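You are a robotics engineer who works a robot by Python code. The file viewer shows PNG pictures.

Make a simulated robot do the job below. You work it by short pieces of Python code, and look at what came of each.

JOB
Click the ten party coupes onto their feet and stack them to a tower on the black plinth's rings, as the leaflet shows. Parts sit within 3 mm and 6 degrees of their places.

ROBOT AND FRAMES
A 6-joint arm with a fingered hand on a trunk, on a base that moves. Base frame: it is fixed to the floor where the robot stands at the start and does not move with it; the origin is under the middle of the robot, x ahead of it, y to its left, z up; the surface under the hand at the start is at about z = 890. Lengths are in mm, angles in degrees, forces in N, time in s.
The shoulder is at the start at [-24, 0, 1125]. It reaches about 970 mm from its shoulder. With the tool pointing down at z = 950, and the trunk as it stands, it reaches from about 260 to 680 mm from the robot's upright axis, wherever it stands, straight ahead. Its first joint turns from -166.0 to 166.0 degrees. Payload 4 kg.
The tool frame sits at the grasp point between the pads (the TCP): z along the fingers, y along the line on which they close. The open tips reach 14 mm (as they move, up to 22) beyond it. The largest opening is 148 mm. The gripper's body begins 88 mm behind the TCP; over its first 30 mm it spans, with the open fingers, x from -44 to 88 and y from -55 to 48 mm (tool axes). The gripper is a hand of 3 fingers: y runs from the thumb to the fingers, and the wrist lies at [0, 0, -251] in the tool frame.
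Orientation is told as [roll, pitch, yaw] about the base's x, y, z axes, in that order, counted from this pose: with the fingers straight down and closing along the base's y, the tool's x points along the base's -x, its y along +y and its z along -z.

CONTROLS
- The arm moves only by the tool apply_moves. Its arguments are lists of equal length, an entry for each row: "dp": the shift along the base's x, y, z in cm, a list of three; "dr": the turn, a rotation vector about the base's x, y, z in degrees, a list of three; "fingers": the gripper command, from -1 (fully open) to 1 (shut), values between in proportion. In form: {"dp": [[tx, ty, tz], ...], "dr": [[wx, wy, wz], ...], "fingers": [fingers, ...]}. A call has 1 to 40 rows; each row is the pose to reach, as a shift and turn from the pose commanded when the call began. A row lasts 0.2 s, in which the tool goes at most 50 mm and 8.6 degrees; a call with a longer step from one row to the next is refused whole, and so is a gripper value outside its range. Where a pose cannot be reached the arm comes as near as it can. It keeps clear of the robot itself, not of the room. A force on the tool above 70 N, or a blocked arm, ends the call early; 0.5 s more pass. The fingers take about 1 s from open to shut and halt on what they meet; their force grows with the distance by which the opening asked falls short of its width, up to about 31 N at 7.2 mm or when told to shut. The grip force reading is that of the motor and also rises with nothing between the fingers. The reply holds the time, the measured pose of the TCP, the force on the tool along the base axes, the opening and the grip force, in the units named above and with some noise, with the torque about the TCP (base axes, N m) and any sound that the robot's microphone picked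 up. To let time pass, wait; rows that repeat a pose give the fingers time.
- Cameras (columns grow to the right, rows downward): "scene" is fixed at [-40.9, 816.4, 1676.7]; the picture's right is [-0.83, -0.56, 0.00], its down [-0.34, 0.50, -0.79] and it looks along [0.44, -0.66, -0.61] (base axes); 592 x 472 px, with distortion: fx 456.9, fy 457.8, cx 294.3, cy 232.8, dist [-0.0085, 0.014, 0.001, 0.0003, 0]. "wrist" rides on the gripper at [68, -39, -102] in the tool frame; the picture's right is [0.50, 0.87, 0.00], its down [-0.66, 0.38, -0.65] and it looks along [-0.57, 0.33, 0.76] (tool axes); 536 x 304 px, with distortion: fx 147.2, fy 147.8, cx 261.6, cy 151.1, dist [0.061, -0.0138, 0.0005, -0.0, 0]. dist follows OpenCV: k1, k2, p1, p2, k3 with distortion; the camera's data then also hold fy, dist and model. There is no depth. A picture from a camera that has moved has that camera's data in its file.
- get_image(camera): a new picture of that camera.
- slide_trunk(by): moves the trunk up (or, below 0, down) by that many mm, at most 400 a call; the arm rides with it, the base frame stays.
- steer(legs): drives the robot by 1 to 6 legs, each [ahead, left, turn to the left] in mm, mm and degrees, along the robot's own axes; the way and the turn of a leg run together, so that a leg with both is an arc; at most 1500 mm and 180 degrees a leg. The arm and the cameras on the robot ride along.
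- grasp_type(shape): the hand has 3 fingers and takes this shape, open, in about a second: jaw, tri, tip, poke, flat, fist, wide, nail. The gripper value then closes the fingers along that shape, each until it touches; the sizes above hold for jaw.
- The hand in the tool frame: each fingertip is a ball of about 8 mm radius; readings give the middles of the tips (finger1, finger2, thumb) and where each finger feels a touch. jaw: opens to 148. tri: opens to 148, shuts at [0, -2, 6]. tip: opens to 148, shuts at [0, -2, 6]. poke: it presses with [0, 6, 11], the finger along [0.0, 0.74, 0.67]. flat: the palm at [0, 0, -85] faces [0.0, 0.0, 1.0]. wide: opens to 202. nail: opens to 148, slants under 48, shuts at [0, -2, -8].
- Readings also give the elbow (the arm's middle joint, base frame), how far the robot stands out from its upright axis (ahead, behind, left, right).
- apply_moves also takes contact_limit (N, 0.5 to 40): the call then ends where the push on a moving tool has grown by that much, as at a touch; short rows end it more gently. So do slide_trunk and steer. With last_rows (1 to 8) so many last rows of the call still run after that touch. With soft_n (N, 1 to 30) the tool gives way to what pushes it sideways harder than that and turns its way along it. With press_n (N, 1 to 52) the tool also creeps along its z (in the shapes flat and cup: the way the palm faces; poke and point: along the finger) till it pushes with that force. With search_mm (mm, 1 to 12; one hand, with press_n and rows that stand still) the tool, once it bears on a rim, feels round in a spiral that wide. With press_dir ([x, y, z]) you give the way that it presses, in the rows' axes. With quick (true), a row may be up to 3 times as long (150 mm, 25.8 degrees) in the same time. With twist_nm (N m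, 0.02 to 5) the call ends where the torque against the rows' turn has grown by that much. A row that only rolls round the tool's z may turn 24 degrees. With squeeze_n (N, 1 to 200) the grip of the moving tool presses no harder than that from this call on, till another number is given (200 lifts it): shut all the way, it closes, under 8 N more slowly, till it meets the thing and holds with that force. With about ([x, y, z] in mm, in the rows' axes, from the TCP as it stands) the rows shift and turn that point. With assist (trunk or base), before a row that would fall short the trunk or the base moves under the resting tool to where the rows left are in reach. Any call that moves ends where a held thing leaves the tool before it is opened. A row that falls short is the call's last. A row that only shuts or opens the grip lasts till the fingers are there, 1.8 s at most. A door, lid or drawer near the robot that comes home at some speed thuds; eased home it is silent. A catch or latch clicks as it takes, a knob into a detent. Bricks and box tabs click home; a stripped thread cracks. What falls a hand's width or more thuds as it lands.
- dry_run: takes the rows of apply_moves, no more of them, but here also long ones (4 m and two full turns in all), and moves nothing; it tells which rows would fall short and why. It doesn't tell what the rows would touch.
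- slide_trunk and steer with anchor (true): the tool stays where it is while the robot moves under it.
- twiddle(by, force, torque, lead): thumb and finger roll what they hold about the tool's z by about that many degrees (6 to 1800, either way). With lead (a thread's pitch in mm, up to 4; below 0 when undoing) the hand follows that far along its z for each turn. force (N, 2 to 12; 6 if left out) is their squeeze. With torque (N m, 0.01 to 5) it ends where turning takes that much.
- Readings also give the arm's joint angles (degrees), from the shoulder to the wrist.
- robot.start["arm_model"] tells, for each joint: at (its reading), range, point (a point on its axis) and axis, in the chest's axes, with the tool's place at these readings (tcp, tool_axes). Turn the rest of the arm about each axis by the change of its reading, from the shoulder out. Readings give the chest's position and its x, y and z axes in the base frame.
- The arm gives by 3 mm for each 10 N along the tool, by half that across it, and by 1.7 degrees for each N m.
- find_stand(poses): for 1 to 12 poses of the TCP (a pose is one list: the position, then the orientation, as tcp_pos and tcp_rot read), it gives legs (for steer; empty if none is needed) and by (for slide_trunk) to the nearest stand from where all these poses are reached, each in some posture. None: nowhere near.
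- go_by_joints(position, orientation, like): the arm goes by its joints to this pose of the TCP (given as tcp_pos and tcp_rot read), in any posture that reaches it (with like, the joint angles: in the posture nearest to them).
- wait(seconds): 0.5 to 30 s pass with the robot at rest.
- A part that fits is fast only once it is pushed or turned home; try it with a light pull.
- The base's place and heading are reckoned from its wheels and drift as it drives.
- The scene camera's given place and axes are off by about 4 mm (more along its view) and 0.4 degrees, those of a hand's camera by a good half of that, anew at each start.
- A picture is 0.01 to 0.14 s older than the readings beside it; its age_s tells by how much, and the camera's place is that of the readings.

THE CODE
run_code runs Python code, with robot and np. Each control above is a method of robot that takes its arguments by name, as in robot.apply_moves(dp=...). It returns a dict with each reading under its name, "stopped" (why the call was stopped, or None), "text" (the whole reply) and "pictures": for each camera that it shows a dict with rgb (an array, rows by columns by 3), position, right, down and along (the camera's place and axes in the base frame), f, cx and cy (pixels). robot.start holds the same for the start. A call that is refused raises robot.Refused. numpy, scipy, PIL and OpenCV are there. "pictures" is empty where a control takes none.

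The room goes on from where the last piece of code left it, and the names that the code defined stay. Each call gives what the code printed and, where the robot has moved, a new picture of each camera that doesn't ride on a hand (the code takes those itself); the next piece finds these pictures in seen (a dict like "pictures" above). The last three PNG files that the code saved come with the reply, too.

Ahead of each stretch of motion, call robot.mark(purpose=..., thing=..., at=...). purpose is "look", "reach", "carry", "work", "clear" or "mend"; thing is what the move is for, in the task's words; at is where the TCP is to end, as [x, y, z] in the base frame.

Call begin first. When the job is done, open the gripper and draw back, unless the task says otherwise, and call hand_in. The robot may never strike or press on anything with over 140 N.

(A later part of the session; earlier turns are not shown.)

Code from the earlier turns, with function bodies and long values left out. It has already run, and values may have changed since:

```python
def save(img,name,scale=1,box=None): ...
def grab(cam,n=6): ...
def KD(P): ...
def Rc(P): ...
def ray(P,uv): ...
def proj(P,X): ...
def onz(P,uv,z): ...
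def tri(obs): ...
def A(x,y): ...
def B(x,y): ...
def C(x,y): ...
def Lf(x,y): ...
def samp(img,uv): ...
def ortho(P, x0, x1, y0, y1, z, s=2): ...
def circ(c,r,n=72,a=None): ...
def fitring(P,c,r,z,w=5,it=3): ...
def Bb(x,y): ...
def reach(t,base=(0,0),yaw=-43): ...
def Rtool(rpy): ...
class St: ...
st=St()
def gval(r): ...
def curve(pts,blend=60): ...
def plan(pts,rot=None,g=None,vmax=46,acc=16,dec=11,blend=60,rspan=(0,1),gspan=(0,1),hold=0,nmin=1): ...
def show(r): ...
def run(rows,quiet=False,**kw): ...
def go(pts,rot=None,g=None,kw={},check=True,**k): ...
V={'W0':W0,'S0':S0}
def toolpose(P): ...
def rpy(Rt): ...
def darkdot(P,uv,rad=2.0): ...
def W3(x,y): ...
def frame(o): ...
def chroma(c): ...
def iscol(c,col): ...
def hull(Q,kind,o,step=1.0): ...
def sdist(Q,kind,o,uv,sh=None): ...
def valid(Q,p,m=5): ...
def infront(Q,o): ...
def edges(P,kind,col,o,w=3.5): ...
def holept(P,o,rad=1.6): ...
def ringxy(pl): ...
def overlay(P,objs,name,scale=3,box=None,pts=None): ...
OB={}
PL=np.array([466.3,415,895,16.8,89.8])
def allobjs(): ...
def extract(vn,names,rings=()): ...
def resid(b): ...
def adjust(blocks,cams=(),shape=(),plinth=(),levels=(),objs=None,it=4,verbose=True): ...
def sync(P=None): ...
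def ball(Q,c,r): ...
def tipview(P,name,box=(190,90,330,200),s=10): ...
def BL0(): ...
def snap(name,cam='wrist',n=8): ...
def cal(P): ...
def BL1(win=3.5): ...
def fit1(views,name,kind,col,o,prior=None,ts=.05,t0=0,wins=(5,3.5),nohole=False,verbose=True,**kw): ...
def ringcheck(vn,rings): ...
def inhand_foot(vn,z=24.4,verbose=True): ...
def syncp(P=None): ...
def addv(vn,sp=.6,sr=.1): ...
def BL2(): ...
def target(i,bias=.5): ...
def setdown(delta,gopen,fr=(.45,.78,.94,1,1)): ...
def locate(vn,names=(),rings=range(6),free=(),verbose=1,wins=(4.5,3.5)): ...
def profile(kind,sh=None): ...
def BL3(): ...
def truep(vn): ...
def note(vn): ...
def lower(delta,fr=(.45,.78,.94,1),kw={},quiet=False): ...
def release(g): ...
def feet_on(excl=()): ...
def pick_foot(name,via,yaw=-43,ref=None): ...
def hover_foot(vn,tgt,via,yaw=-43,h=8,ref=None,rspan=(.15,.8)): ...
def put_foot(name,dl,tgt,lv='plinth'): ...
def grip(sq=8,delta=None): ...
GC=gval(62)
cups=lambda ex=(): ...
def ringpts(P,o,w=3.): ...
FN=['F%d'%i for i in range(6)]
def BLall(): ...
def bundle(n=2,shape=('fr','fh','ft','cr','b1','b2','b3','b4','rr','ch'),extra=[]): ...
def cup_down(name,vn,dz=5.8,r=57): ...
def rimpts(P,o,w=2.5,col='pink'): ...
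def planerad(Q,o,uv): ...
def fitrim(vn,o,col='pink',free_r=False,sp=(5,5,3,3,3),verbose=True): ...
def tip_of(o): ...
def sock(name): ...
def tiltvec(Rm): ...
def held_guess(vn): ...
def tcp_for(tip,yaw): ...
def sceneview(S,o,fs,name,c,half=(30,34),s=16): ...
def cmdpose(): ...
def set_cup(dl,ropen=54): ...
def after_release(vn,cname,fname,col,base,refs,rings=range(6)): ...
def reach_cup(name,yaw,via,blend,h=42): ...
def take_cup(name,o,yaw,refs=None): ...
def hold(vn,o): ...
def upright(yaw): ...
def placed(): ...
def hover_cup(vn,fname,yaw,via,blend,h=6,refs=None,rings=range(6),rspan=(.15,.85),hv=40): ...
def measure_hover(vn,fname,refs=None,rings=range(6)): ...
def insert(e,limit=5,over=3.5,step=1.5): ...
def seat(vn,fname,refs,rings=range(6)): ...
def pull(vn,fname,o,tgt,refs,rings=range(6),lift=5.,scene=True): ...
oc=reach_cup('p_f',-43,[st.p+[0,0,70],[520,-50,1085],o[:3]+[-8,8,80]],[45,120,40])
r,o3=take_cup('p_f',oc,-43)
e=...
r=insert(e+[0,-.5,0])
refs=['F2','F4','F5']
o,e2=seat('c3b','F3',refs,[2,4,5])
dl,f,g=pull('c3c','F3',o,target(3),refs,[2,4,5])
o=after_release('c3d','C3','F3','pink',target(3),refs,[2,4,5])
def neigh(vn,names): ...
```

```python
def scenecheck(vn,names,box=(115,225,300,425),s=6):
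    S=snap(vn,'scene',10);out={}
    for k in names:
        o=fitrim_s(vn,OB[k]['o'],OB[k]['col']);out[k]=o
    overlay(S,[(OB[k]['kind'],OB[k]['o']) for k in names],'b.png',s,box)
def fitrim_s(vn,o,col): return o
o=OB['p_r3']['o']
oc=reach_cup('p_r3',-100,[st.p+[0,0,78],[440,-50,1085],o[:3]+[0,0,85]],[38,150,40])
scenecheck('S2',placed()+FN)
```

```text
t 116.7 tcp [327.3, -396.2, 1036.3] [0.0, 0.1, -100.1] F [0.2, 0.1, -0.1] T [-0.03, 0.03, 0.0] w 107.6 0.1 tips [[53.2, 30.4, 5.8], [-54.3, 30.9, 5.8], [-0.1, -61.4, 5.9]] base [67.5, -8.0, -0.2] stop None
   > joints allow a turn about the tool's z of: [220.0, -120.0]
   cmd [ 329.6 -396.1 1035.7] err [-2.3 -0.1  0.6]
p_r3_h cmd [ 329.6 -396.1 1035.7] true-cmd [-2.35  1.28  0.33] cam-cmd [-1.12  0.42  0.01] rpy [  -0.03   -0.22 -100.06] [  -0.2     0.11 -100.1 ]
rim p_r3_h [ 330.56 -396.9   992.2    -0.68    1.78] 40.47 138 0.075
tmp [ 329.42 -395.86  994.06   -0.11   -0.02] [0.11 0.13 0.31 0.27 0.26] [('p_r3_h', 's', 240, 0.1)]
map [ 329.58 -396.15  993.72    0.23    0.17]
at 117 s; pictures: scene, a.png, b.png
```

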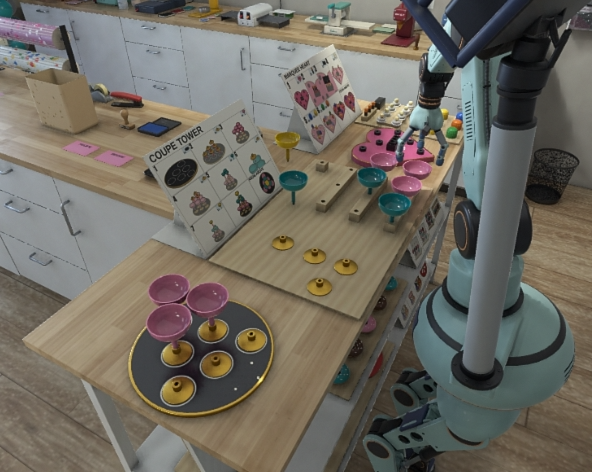

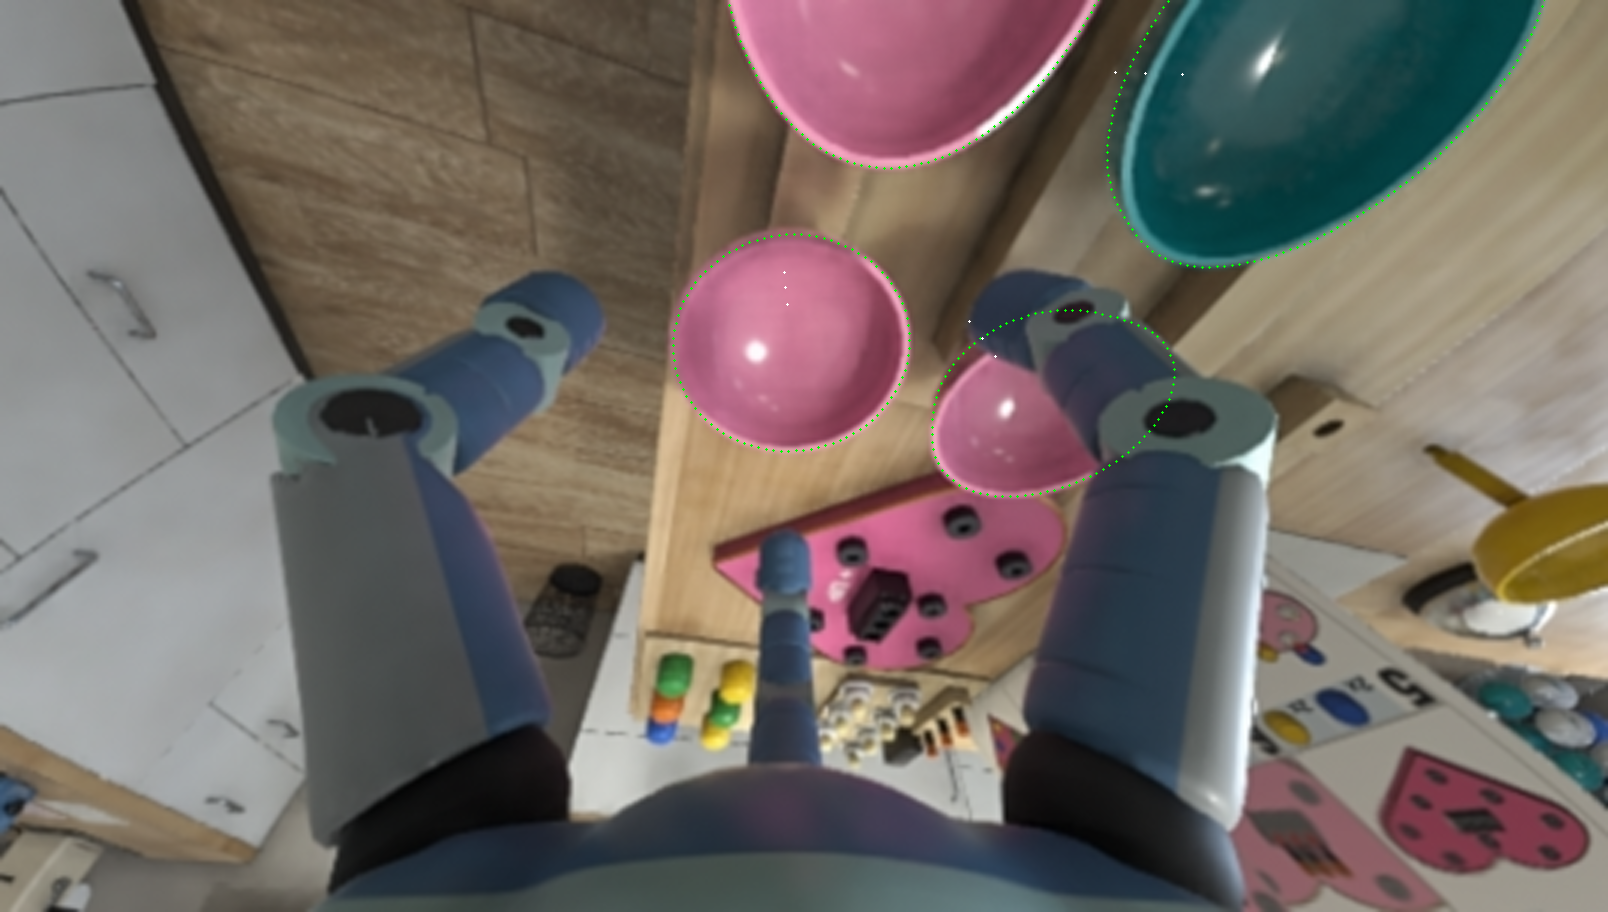

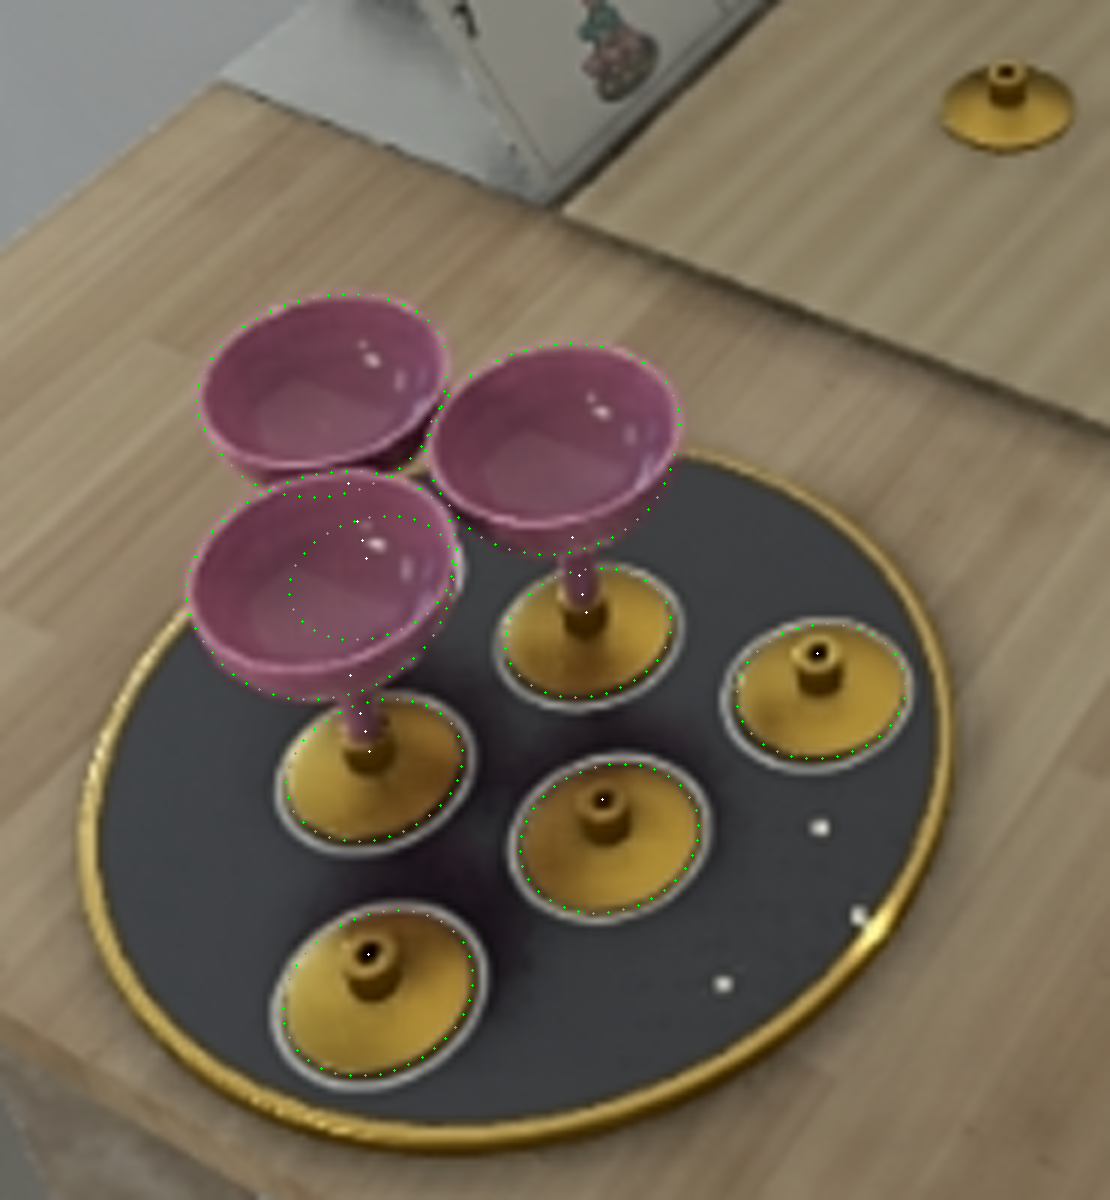

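```python
oc=np.array([329.45,-395.9,993.9,0,0])
r,o3=take_cup('p_r3',oc,-100)
o4=fit1(['p_r3_g'],'tmp','cup','pink',oc,prior=(3,3,2),ts=2);OB.pop('tmp')
# the stem's tip stays in its rack hole: lean from the rim's shift
sh=(o4[:2]+o3[:2])/2-oc[:2];o5=np.r_[oc[:2]+sh,o4[2],np.degrees(-sh[1]/93),np.degrees(sh[0]/93)];print(o5.round(2));hold('p_r3_g',o5)
assert r['gripper_force']>9
e=hover_cup('c4a','F4',-103,[st.p+[0,0,125],[420,-50,1122]],[30,150,34],refs=['F2','F4','F5'],rings=[2,4,5],hv=75)
```

```text
dl [  2.78  -1.94 -39.56]
t 119.4 tcp [331.5, -396.8, 997.2] [0.0, 0.0, -100.1] F [-0.2, -0.6, -0.4] T [0.02, -0.01, 0.02] w 78.2 11.7 tips [[40.3, 23.6, 5.8], [-40.8, 23.6, 6.2], [0.3, -46.8, 5.2]] base [67.5, -8.0, -0.2] stop None
   > mean force: [-0.11, 0.24, -0.07]
   > touch: [[36.4, 21.7, 6.4], [-35.6, 21.1, 5.1], [0.2, -41.8, 6.2]]
   > joints allow a turn about the tool's z of: [220.0, -120.0]
   cmd [ 332.4 -398.1  996.2] err [-0.9  1.3  1. ]
p_r3_g cmd [ 332.4 -398.1  996.2] true-cmd [-2.08  0.6   0.43] cam-cmd [-0.72 -0.37  1.61] rpy [ -0.2   -0.19 -99.8 ] [  -0.17    0.09 -100.07]
rim p_r3_g [ 330.43 -396.42  994.79    0.02    1.47] 40.47 133 0.113
rim-tcp [ 0.15  1.07 -1.8 ] tip moved [-1.41 -0.5   0.92] htip [ 0.53 -2.11 94.98]
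tmp [ 330.64 -396.94  994.17   -0.22    0.12] [0.14 0.14 0.29 0.43 0.37] [('p_r3_g', 's', 259, 0.22)]
[ 330.53 -396.68  994.17    0.48    0.67]
t 125.2 tcp [414.1, 424.0, 1023.4] [0.5, -0.4, -102.7] F [-0.1, 0.6, -0.9] T [-0.02, -0.01, -0.03] w 77.9 12.1 tips [[40.3, 23.6, 5.8], [-40.5, 23.8, 5.6], [0.3, -46.8, 5.2]] base [67.5, -8.0, -0.2] stop None
   > touch: [[36.5, 21.5, 5.9], [-37.0, 20.7, 5.7], [-0.1, -41.5, 5.9]]
   > joints allow a turn about the tool's z of: [100.0, -240.0]
   cmd [ 414.   423.2 1023.3] err [0.1 0.8 0.1]
v_c4a [-0.48 -0.35 -0.03 -0.01  0.02 -0.06] [0.33 0.33 0.3  0.08 0.07 0.07]
c4a cmd [ 414.   423.2 1023.3] true-cmd [-1.15  0.54  0.62] cam-cmd [-0.61  0.41  0.83] rpy [   0.71   -0.69 -102.64] [   0.67   -0.37 -102.84]
rim c4a [ 413.5   424.22 1021.73   -0.85   -0.07] 40.47 140 0.111
tip-socket [-0.75 -1.16  6.89] [-0.91  0.14  6.71]
at 125 s; pictures: scene, a.png, b.png
```

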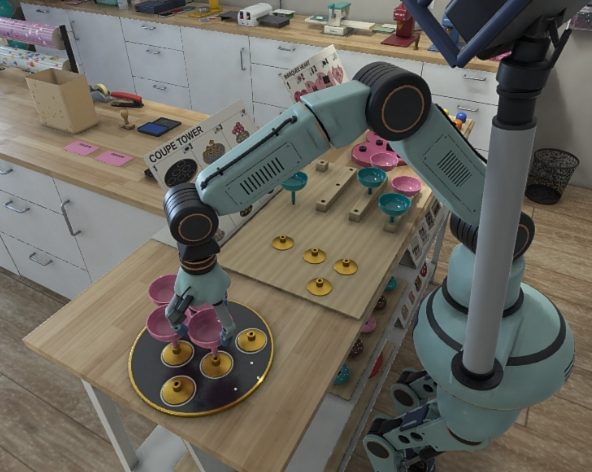

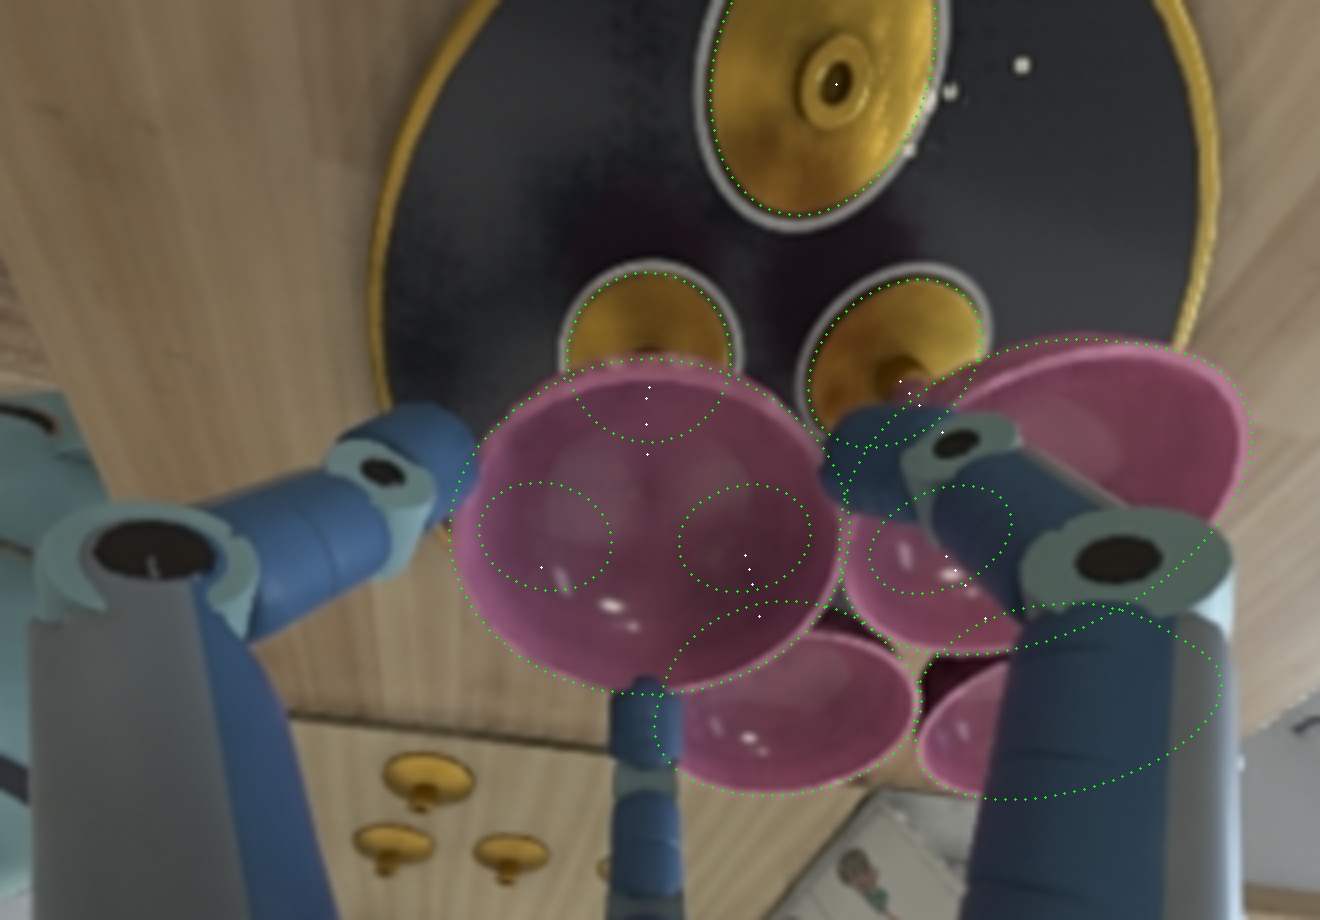

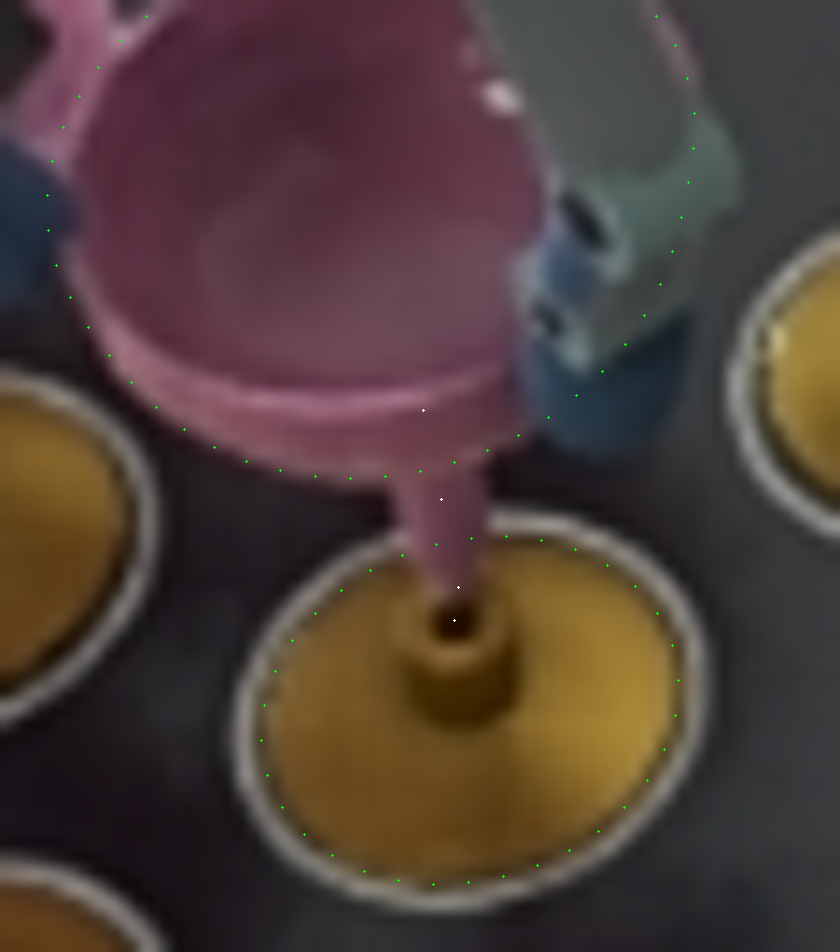

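```python
r=insert(np.array([-.8,-.9,e[2]]))
refs=['F5']
o,e2=seat('c4b','F4',refs+['F3'],[3,5])
assert 'snap' in r['text'] and e2[2]<-9.3
dl,f,g=pull('c4c','F4',o,target(4),refs+['F3'],[3,5])
neigh('c4b',['C1','C3'])
```

```text
t 128.6 tcp [414.6, 424.8, 1006.0] [0.6, -0.3, -102.7] F [0.2, -0.2, 1.0] T [0.03, -0.02, 0.0] w 77.8 12.2 tips [[40.3, 23.6, 5.8], [-41.2, 23.7, 5.0], [0.3, -46.8, 5.2]] base [67.5, -8.0, -0.2] stop stopped in row 14: the force on the tool changed by as much as was asked; the commanded pose now lies on the row's line, as far along as the tool got
   > touch: [[37.2, 21.2, 5.7], [-37.0, 20.6, 6.0], [-0.3, -40.8, 5.9]]
   > joints allow a turn about the tool's z of: [100.0, -240.0]
   > heard: snap
   > stopped in row 14: the force on the tool changed by as much as was asked; the commanded pose now lies on the row's line, as far along as the tool got
   cmd [ 414.8  424.1 1002.5] err [-0.2  0.7  3.5]
cmd z now 1005.6666666666667
c4b cmd [ 414.8  424.1 1005.7] true-cmd [-1.25 -0.4   0.52] cam-cmd [-1.02 -1.23  0.21] rpy [   0.75   -0.53 -102.62] [   0.65   -0.27 -102.85]
rim c4b [ 414.69  424.25 1003.97   -0.51   -0.01] 40.47 142 0.132
seat tip-socket [  0.33  -0.58 -10.87]
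t 129.5 tcp [413.3, 422.7, 1011.6] [0.6, -0.3, -102.7] F [0.4, -0.3, -0.7] T [0.03, 0.01, 0.02] w 77.8 12.0 tips [[40.3, 23.6, 5.8], [-41.2, 23.7, 5.0], [0.3, -46.8, 5.2]] base [67.5, -8.0, -0.2] stop None
   > touch: [[35.7, 21.6, 6.2], [-36.9, 21.5, 6.4], [-0.2, -41.1, 6.1]]
   > joints allow a turn about the tool's z of: [100.0, -240.0]
   cmd [ 415.2  423.9 1010.7] err [-1.9 -1.2  0.9]
c4c cmd [ 415.2  423.9 1010.7] true-cmd [-1.51 -0.07  0.66] cam-cmd [-1.64  0.2   0.81] rpy [   0.67   -0.69 -102.62] [   0.54   -0.34 -102.77]
rim c4c [ 414.7   424.11 1009.15   -0.81    0.06] 40.47 140 0.123
tmp [414.95 422.94 904.53  -1.02  -0.09] [0.13 0.13 0.42 0.28 0.28] [('c4c', 's', 59, 0.15), ('Sc4c', 's', 76, 0.18)]
foot-target [-0.14 -0.21  4.62] model [-0.51 -0.52  4.65]
C1 moved [ 0.01 -0.49 -1.04]
C3 moved [-0.17  0.21 -0.41]
at 130 s; pictures: scene, b.png, a.png
```

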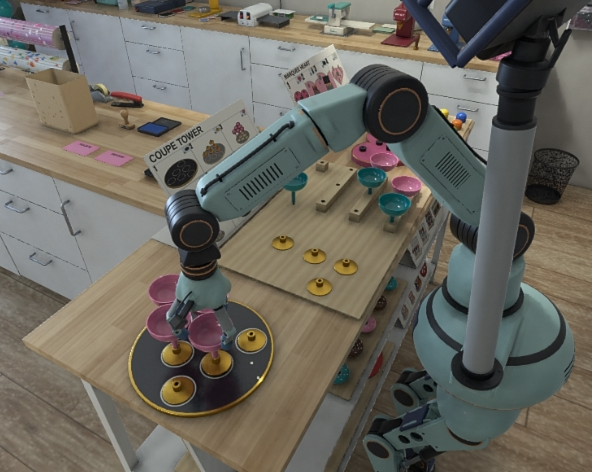

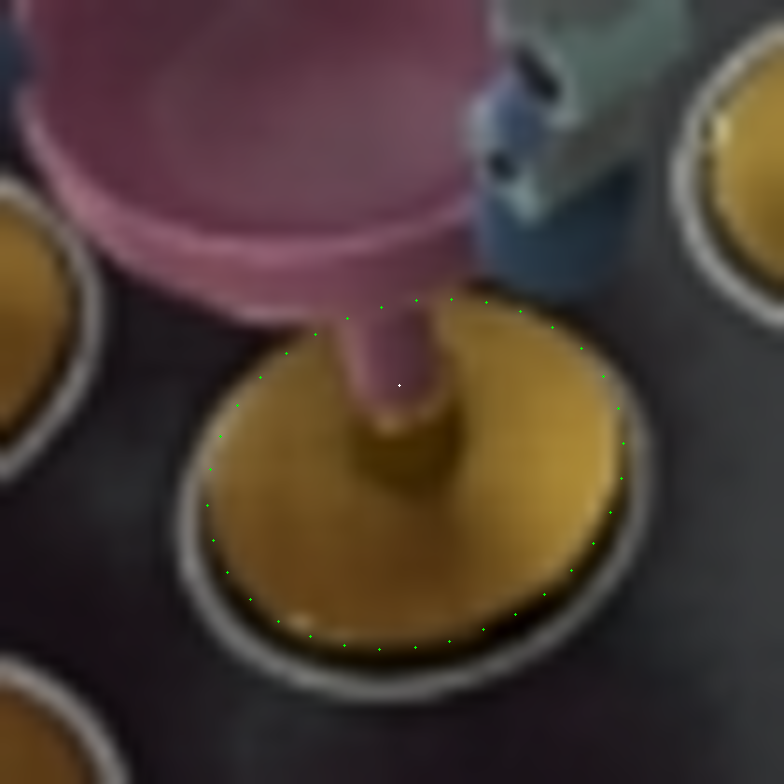

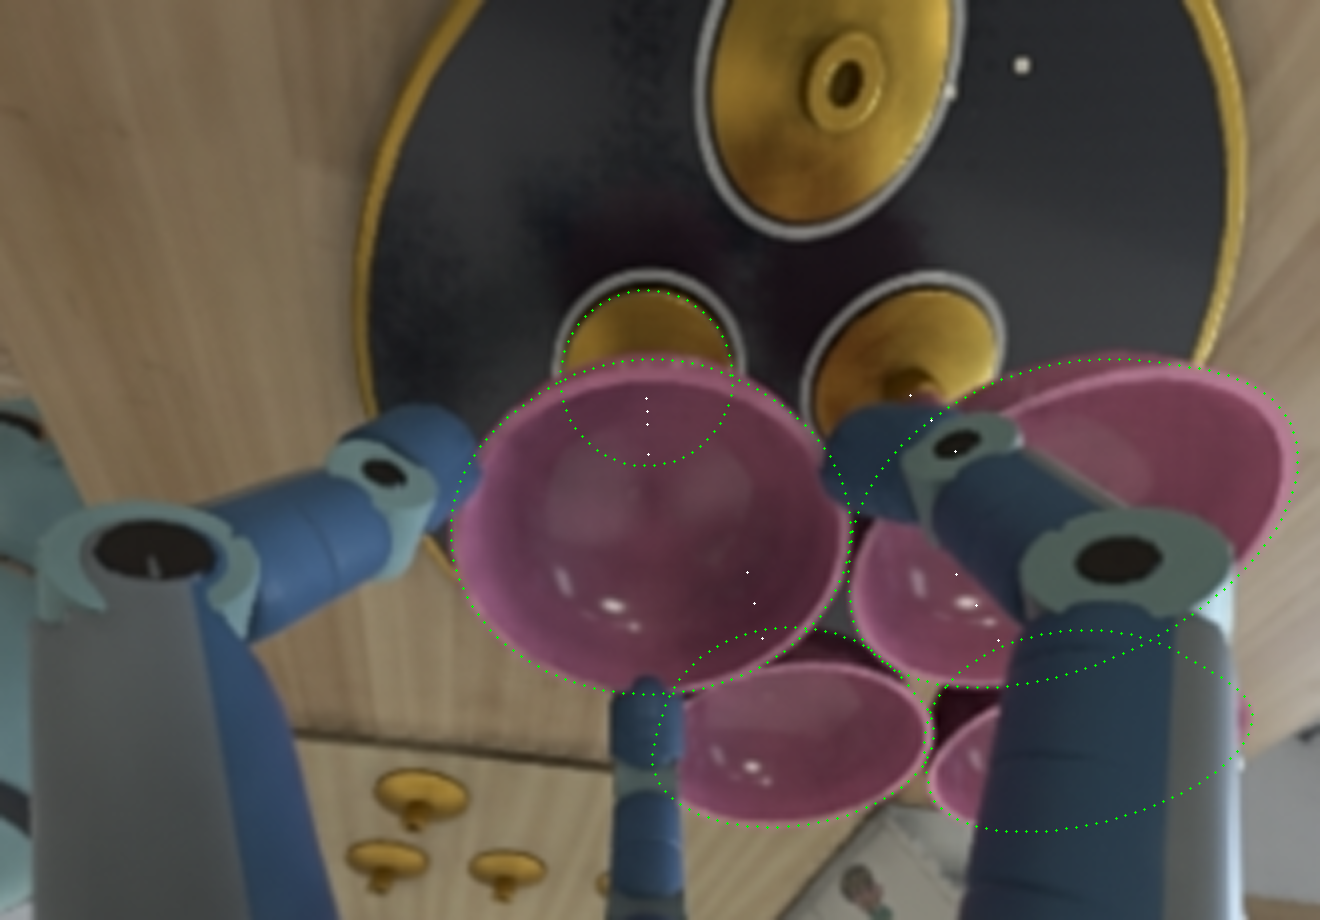

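```python
set_cup(np.array([.35,.1,dl[2]-.3]),52.3)
o=after_release('c4d','C4','F4','pink',target(4),['F5','F3'],[3,5]);print('rim-ring',(o[:3]-ringxy(PL)[4]).round(2))
def reach_cup(name,yaw,via,blend,h=42):
    o=OB[name]['o'];robot.mark(purpose='reach',thing=OB[name]['col']+' coupe',at=(o[:3]+[0,0,3]).round(0).tolist())
    go(via+[o[:3]+[0,0,h]],rot=yaw,g=GC,gspan=(.12,.6),rspan=(.1,.88),blend=blend,acc=12,dec=9)
    return look_cup(name)
def look_cup(name,rest=None):
    o=OB[name]['o'];vn=name+'_h';P=snap(vn);locate(vn,[k for k in cups([name])+feet_on() if k[0] not in'CFT'] if rest is None else rest,rings=(),verbose=0);note(vn)
    o1=fitrim(vn,np.r_[o[:3],0,0],OB[name]['col'],sp=(5,5,2,.5,.5));o2=fit1([vn],'tmp','cup',OB[name]['col'],np.r_[OB[name]['o'][:3],0,0],prior=(4,4,2),ts=.3);OB.pop('tmp')
    print('map',OB[name]['o'].round(2))
    o=(o1+o2)/2 if np.abs(o1-o2)[:3].max()<.8 else o2
    overlay(P,[('cup',o)]+[(OB[k]['kind'],OB[k]['o']) for k in cups([name])+feet_on()],'a.png',3)
    return o
o=OB['p_r2']['o']
oc=reach_cup('p_r2',-100,[st.p+[0,0,78],[410,0,1085],o[:3]+[0,0,85]],[38,150,40])
scenecheck('S3',placed()+FN)
```

```text
t 131.1 tcp [413.9, 424.7, 1006.9] [0.6, -0.3, -102.7] F [0.2, 0.8, 0.1] T [0.01, -0.02, 0.03] w 88.3 0.0 tips [[45.1, 27.0, 6.3], [-44.7, 26.4, 6.3], [-0.7, -52.2, 6.1]] base [67.5, -8.0, -0.2] stop None
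   > joints allow a turn about the tool's z of: [100.0, -240.0]
   cmd [ 415.6  424.  1005.7] err [-1.7  0.7  1.2]
c4d cmd [ 415.6  424.  1005.7] true-cmd [-0.91 -0.05  1.22] cam-cmd [ 0.09 -0.34  1.77] rpy [   0.6    -0.61 -102.61] [   0.61   -0.3  -102.74]
rim c4d [ 415.18  423.76 1004.27   -0.19    0.23] 40.47 160 0.115
rim-ring [ -0.41   0.73 104.36]
t 136.1 tcp [318.6, -293.3, 1037.3] [0.1, 0.0, -99.9] F [-0.3, 0.6, -0.3] T [-0.01, -0.03, -0.02] w 106.1 0.0 tips [[53.2, 31.1, 5.4], [-53.4, 30.4, 6.4], [-0.6, -62.0, 5.9]] base [67.5, -8.0, -0.2] stop None
   > joints allow a turn about the tool's z of: [210.0, -130.0]
   cmd [ 319.7 -291.4 1035.7] err [-1.1 -1.9  1.6]
p_r2_h cmd [ 319.7 -291.4 1035.7] true-cmd [-2.55 -0.63  0.48] cam-cmd [-1.45 -1.14  0.44] rpy [  0.22  -0.26 -99.7 ] [   0.1     0.09 -100.02]
rim p_r2_h [ 320.65 -292.24  992.71   -0.82    1.33] 40.47 171 0.103
tmp [ 320.11 -291.64  994.28   -0.1    -0.11] [0.11 0.12 0.3  0.26 0.26] [('p_r2_h', 's', 242, 0.06)]
map [ 319.73 -291.37  993.72   -0.47   -0.33]
at 136 s; pictures: scene, a.png, b.png
```

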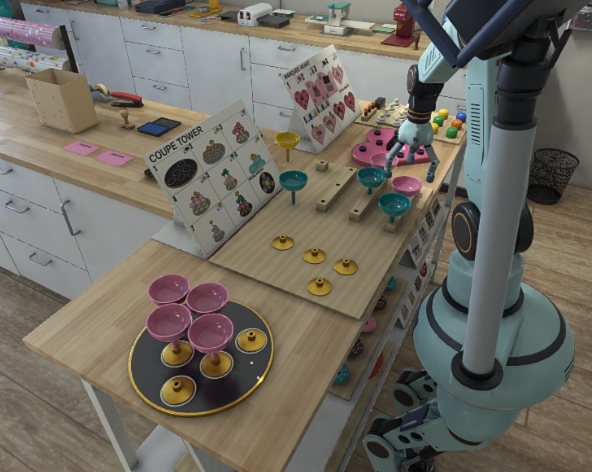

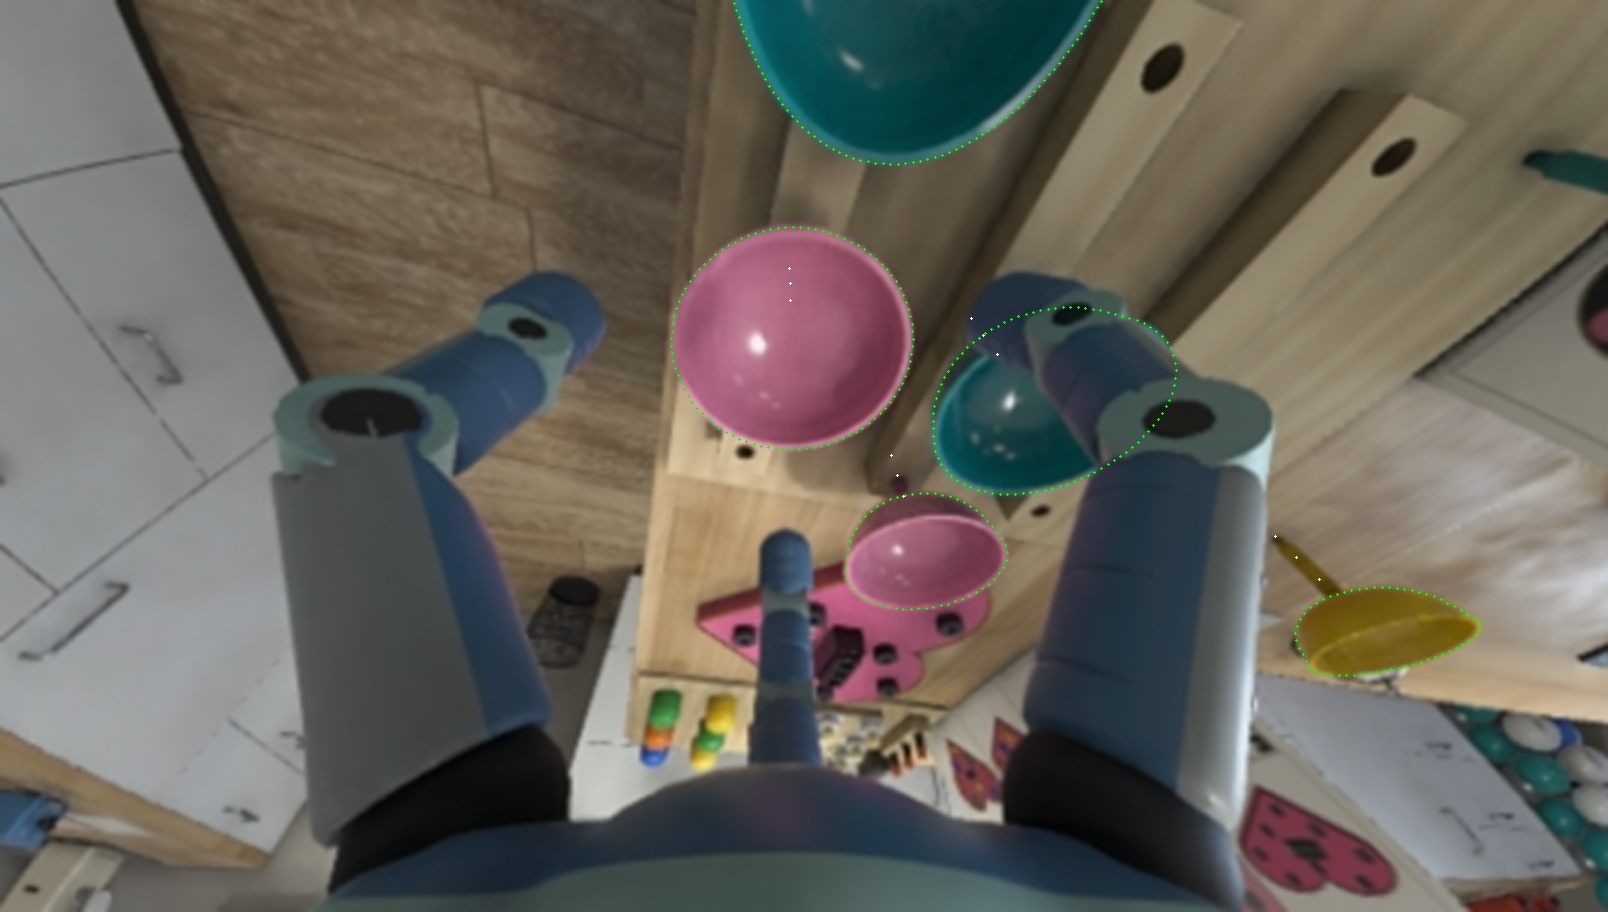

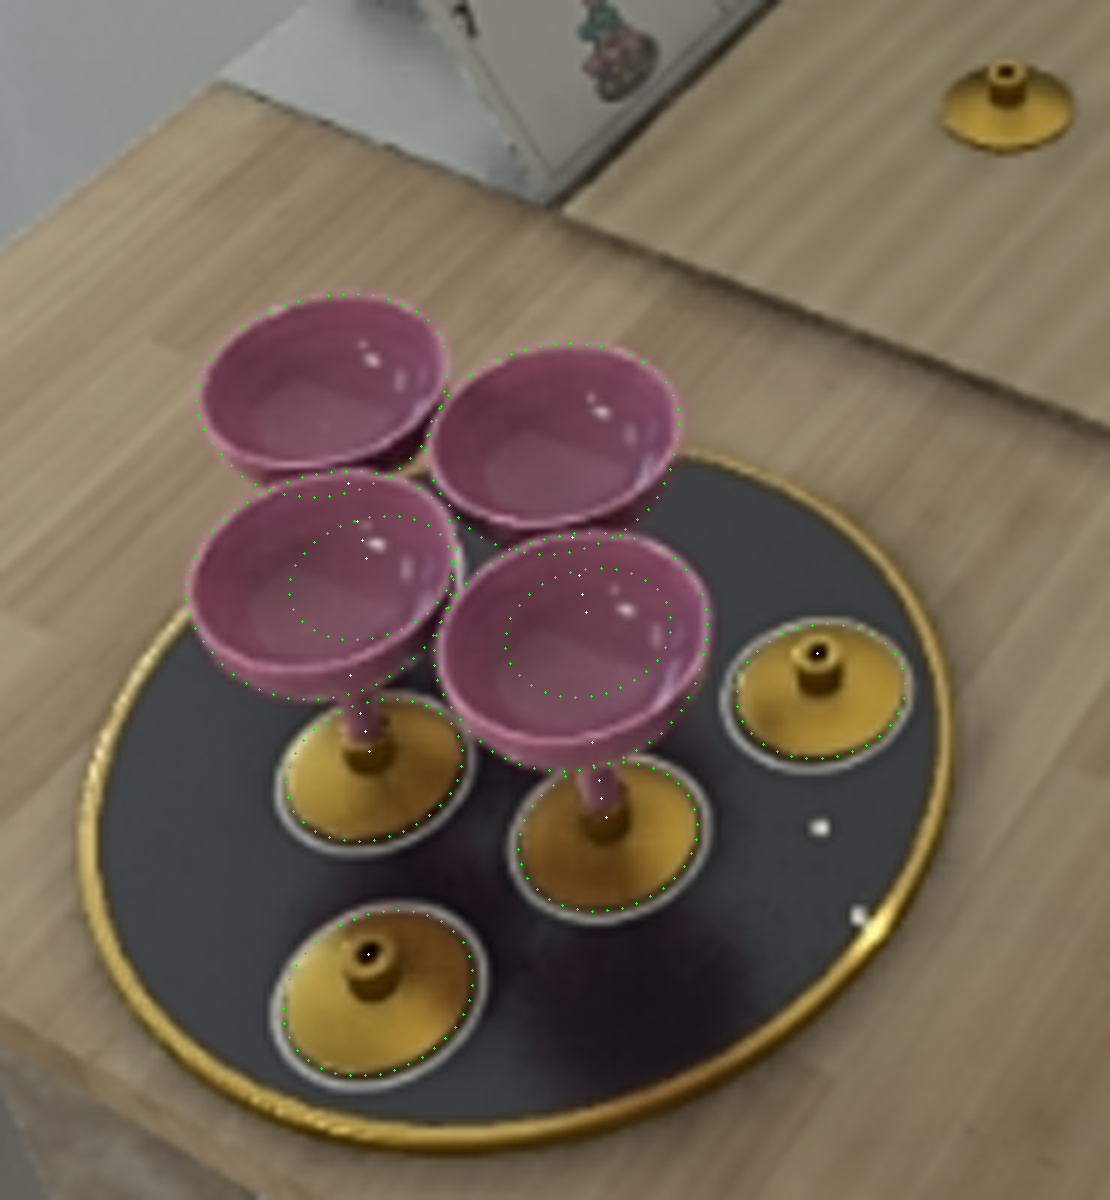

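```python
def take2(name,oc,yaw,refs=None):
    r,o3=take_cup(name,oc,yaw,refs)
    o4=fit1([name+'_g'],'tmp','cup',OB[name]['col'],np.r_[oc[:3],0,0],prior=(3,3,2),ts=2);OB.pop('tmp')
    sh=(o4[:2]+o3[:2])/2-oc[:2];o5=np.r_[oc[:2]+sh,o4[2],np.degrees(-sh[1]/93),np.degrees(sh[0]/93)];print('held as',o5.round(2));hold(name+'_g',o5)
    assert r['gripper_force']>9 and np.abs(o5[3:]).max()<3
take2('p_r2',oc,-100)
e=hover_cup('c5a','F5',-43,[st.p+[0,0,125],[430,50,1122]],[30,150,34],refs=['F2','F4','F5','C4','C3'],rings=[2,4,5],hv=100)
```

```text
dl [  3.47  -0.55 -39.33]
t 138.7 tcp [320.2, -291.2, 997.2] [0.1, 0.0, -100.0] F [-0.3, 0.3, 0.3] T [0.01, 0.04, -0.01] w 78.5 11.6 tips [[41.7, 23.7, 6.0], [-40.9, 23.9, 5.2], [0.7, -46.7, 6.0]] base [67.5, -8.0, -0.2] stop None
   > mean force: [0.0, 0.11, 0.01]
   > touch: [[35.7, 21.5, 6.0], [-36.0, 20.9, 5.8], [-0.6, -42.5, 6.1]]
   > joints allow a turn about the tool's z of: [210.0, -130.0]
   cmd [ 323.2 -291.9  996.4] err [-3.   0.7  0.8]
p_r2_g cmd [ 323.2 -291.9  996.4] true-cmd [-2.76  0.12 -0.07] cam-cmd [-0.41 -0.88 -0.36] rpy [  0.21  -0.18 -99.69] [  0.2    0.09 -99.91]
rim p_r2_g [ 320.1  -290.99  995.96    0.48    2.  ] 40.47 122 0.205
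rim-tcp [-0.34  0.81 -0.36] tip moved [-3.26  1.43  1.75] htip [ 0.8  -4.15 93.49]
tmp [ 320.56 -291.78  994.09   -0.22   -0.77] [0.13 0.14 0.29 0.44 0.36] [('p_r2_g', 's', 263, 0.23)]
held as [ 320.33 -291.39  994.09   -0.15    0.14]
t 144.4 tcp [434.4, 509.8, 1023.0] [0.5, -0.1, -43.2] F [-0.3, -0.1, -0.6] T [0.0, 0.06, -0.03] w 78.1 11.9 tips [[41.2, 22.8, 6.5], [-40.6, 22.9, 6.3], [0.7, -46.7, 6.0]] base [67.5, -8.0, -0.2] stop None
   > touch: [[35.6, 21.2, 6.4], [-37.6, 20.8, 6.2], [0.1, -42.3, 5.5]]
   > joints allow a turn about the tool's z of: [160.0, -180.0]
   cmd [ 437.2  509.9 1023.3] err [-2.8 -0.1 -0.3]
v_c5a [ 1.09  0.91 -0.24  0.13 -0.04 -0.05] [0.2  0.19 0.11 0.04 0.04 0.03]
c5a cmd [ 437.2  509.9 1023.3] true-cmd [-1.94  0.2   0.13] cam-cmd [-2.71 -0.73 -0.66] rpy [  0.33  -0.1  -43.13] [  0.38   0.11 -43.28]
rim c5a [ 434.9   510.01 1021.48    0.06   -0.1 ] 40.47 152 0.095
tip-socket [-1.69  0.03  6.42] [-1.99 -0.    6.01]
at 144 s; pictures: scene, a.png, b.png
```

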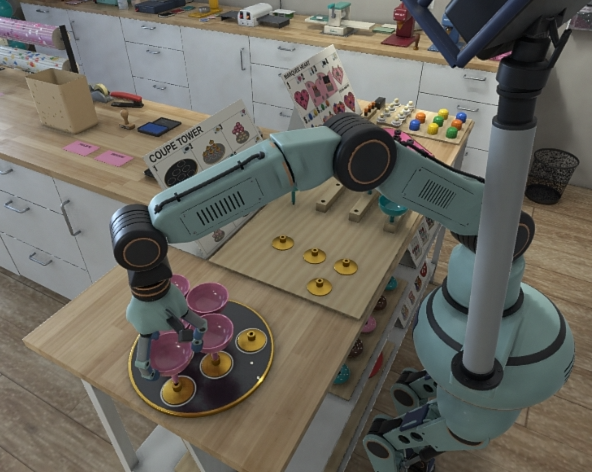

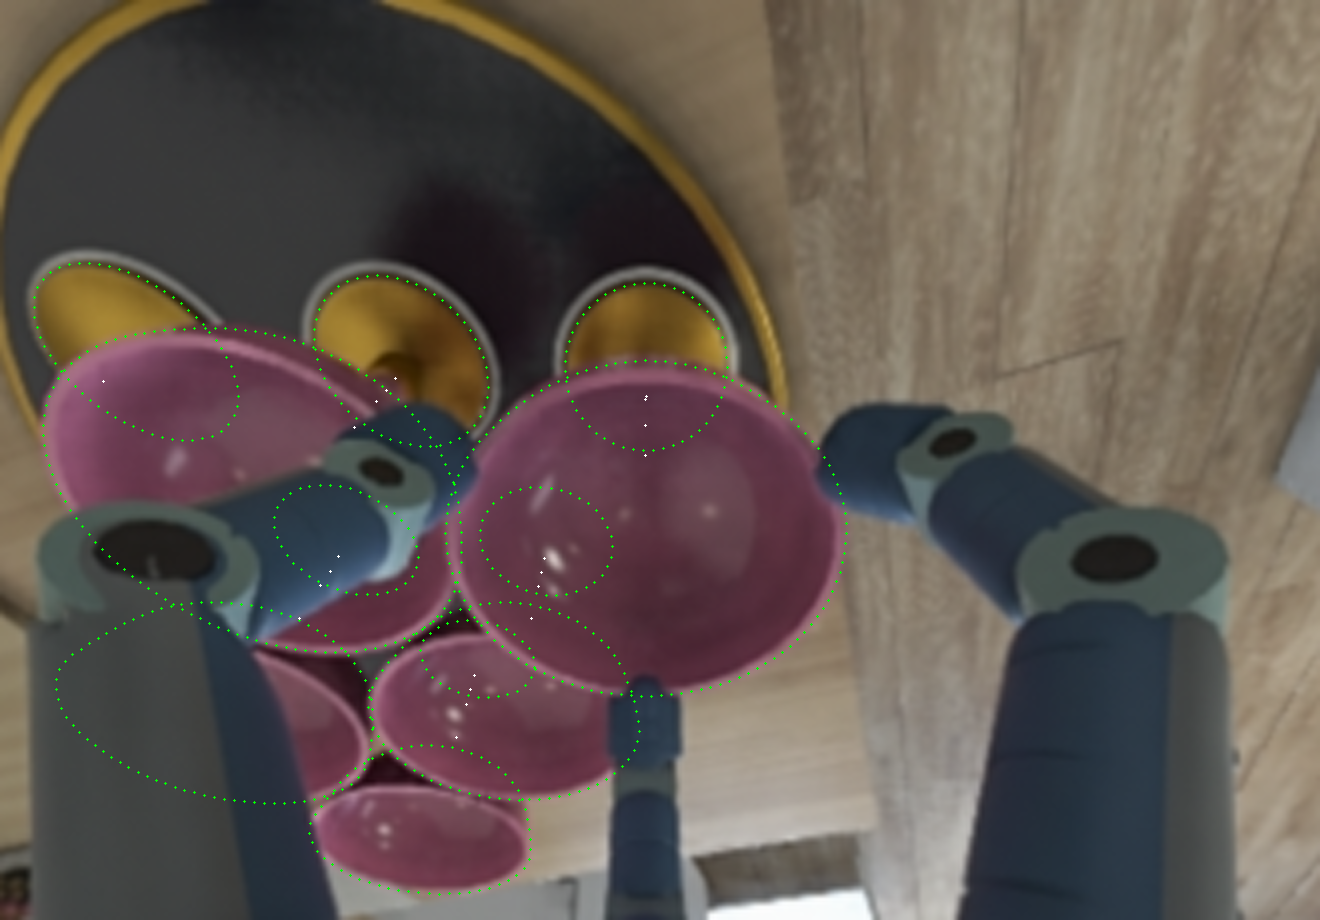

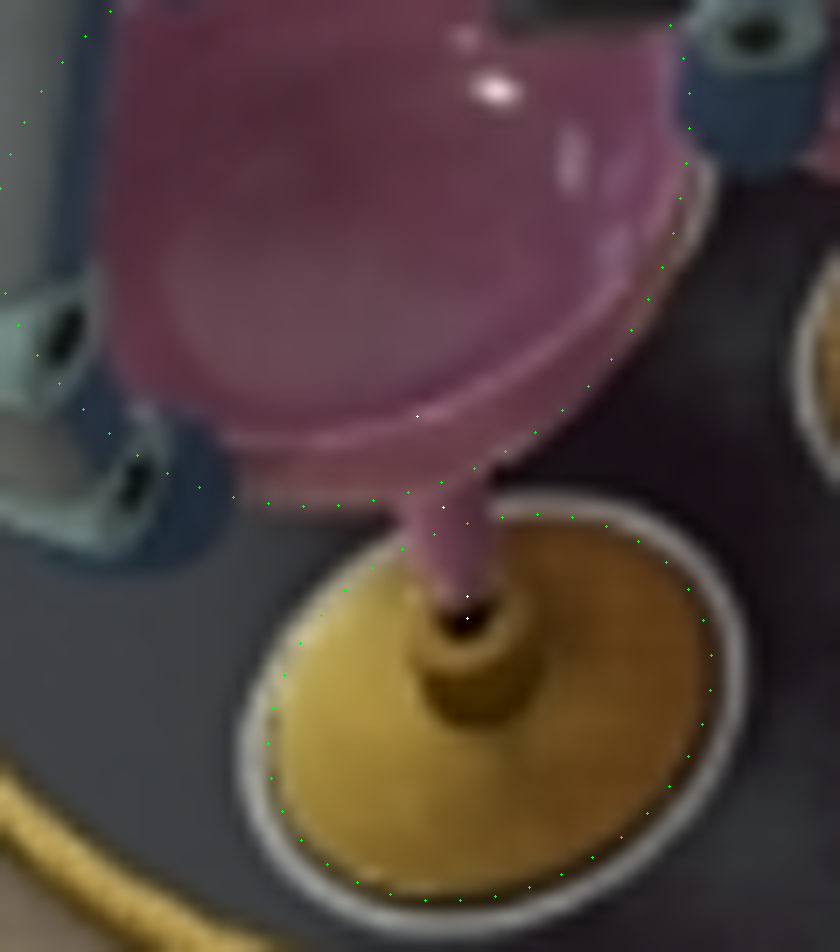

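```python
r=insert(np.array([-1.85,0,e[2]]))
refs=['F4','F2','C4','C3']
o,e2=seat('c5b','F5',refs,[2,4])
assert 'snap' in r['text'] and e2[2]<-9.3
dl,f,g=pull('c5c','F5',o,target(5),refs,[2,4])
```

```text
t 146.5 tcp [437.2, 509.9, 1017.3] [0.5, -0.1, -43.2] F [-0.1, 0.5, 1.3] T [0.01, -0.01, 0.0] w 78.0 12.3 tips [[41.2, 22.8, 6.5], [-40.6, 22.9, 6.3], [0.7, -46.7, 6.0]] base [67.5, -8.0, -0.2] stop stopped in row 8: the force on the tool changed by as much as was asked; the commanded pose now lies on the row's line, as far along as the tool got
   > touch: [[36.5, 20.7, 6.2], [-36.9, 21.0, 5.4], [0.4, -42.1, 6.5]]
   > joints allow a turn about the tool's z of: [160.0, -180.0]
   > stopped in row 8: the force on the tool changed by as much as was asked; the commanded pose now lies on the row's line, as far along as the tool got
   cmd [ 439.   509.9 1003. ] err [-1.8 -0.  14.3]
cmd z now 1017.2666666666667
c5b cmd [ 439.   509.9 1017.3] true-cmd [-0.1  -0.02  0.43] cam-cmd [-0.73 -0.47 -0.34] rpy [  0.44  -0.07 -43.23] [  0.47   0.17 -43.29]
rim c5b [ 438.74  509.71 1015.79    0.05   -0.23] 40.47 152 0.094
seat tip-socket [ 2.36 -0.3   0.74]
Traceback (most recent call last):
  File "code49", line 5, in <module>
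    assert 'snap' in r['text'] and e2[2]<-9.3
           ^^^^^^^^^^^^^^^^^^^^^^^^^^^^^^^^^^
AssertionError
at 146 s; pictures: scene
```

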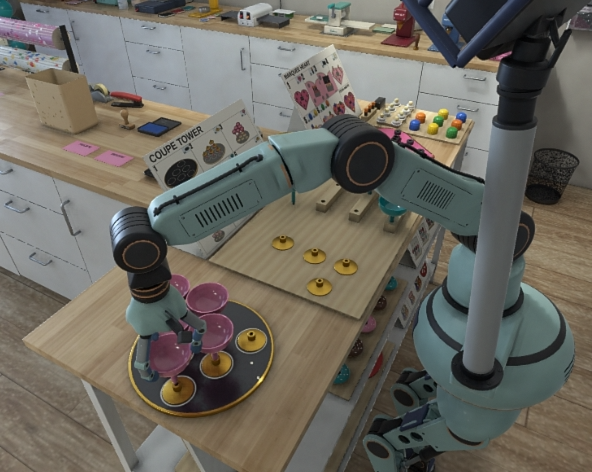

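```python
f=fit1(['c5b'],'tmp','foot','gold',OB['F5']['o'],prior=(3,3,.1),ts=.1,nohole=True);OB.pop('tmp');print((f-OB['F5']['o']).round(2))
S=snap('Sc5b','scene',12);sceneview(S,o,['F5'],'b.png',sock('F5')+[0,0,30],s=14)
overlay(V['c5b'],[('cup',o)]+[(OB[k]['kind'],OB[k]['o']) for k in FN+placed()],'a.png',4,(100,0,430,230))
```

```text
tmp [437.24 510.16 900.27  -0.     0.  ] [0.1  0.11 0.1  0.1  0.1 ] [('c5b', 's', 68, 0.02)]
[0.48 0.07 0.   0.04 0.05]
at 146 s; pictures: b.png, a.png
```

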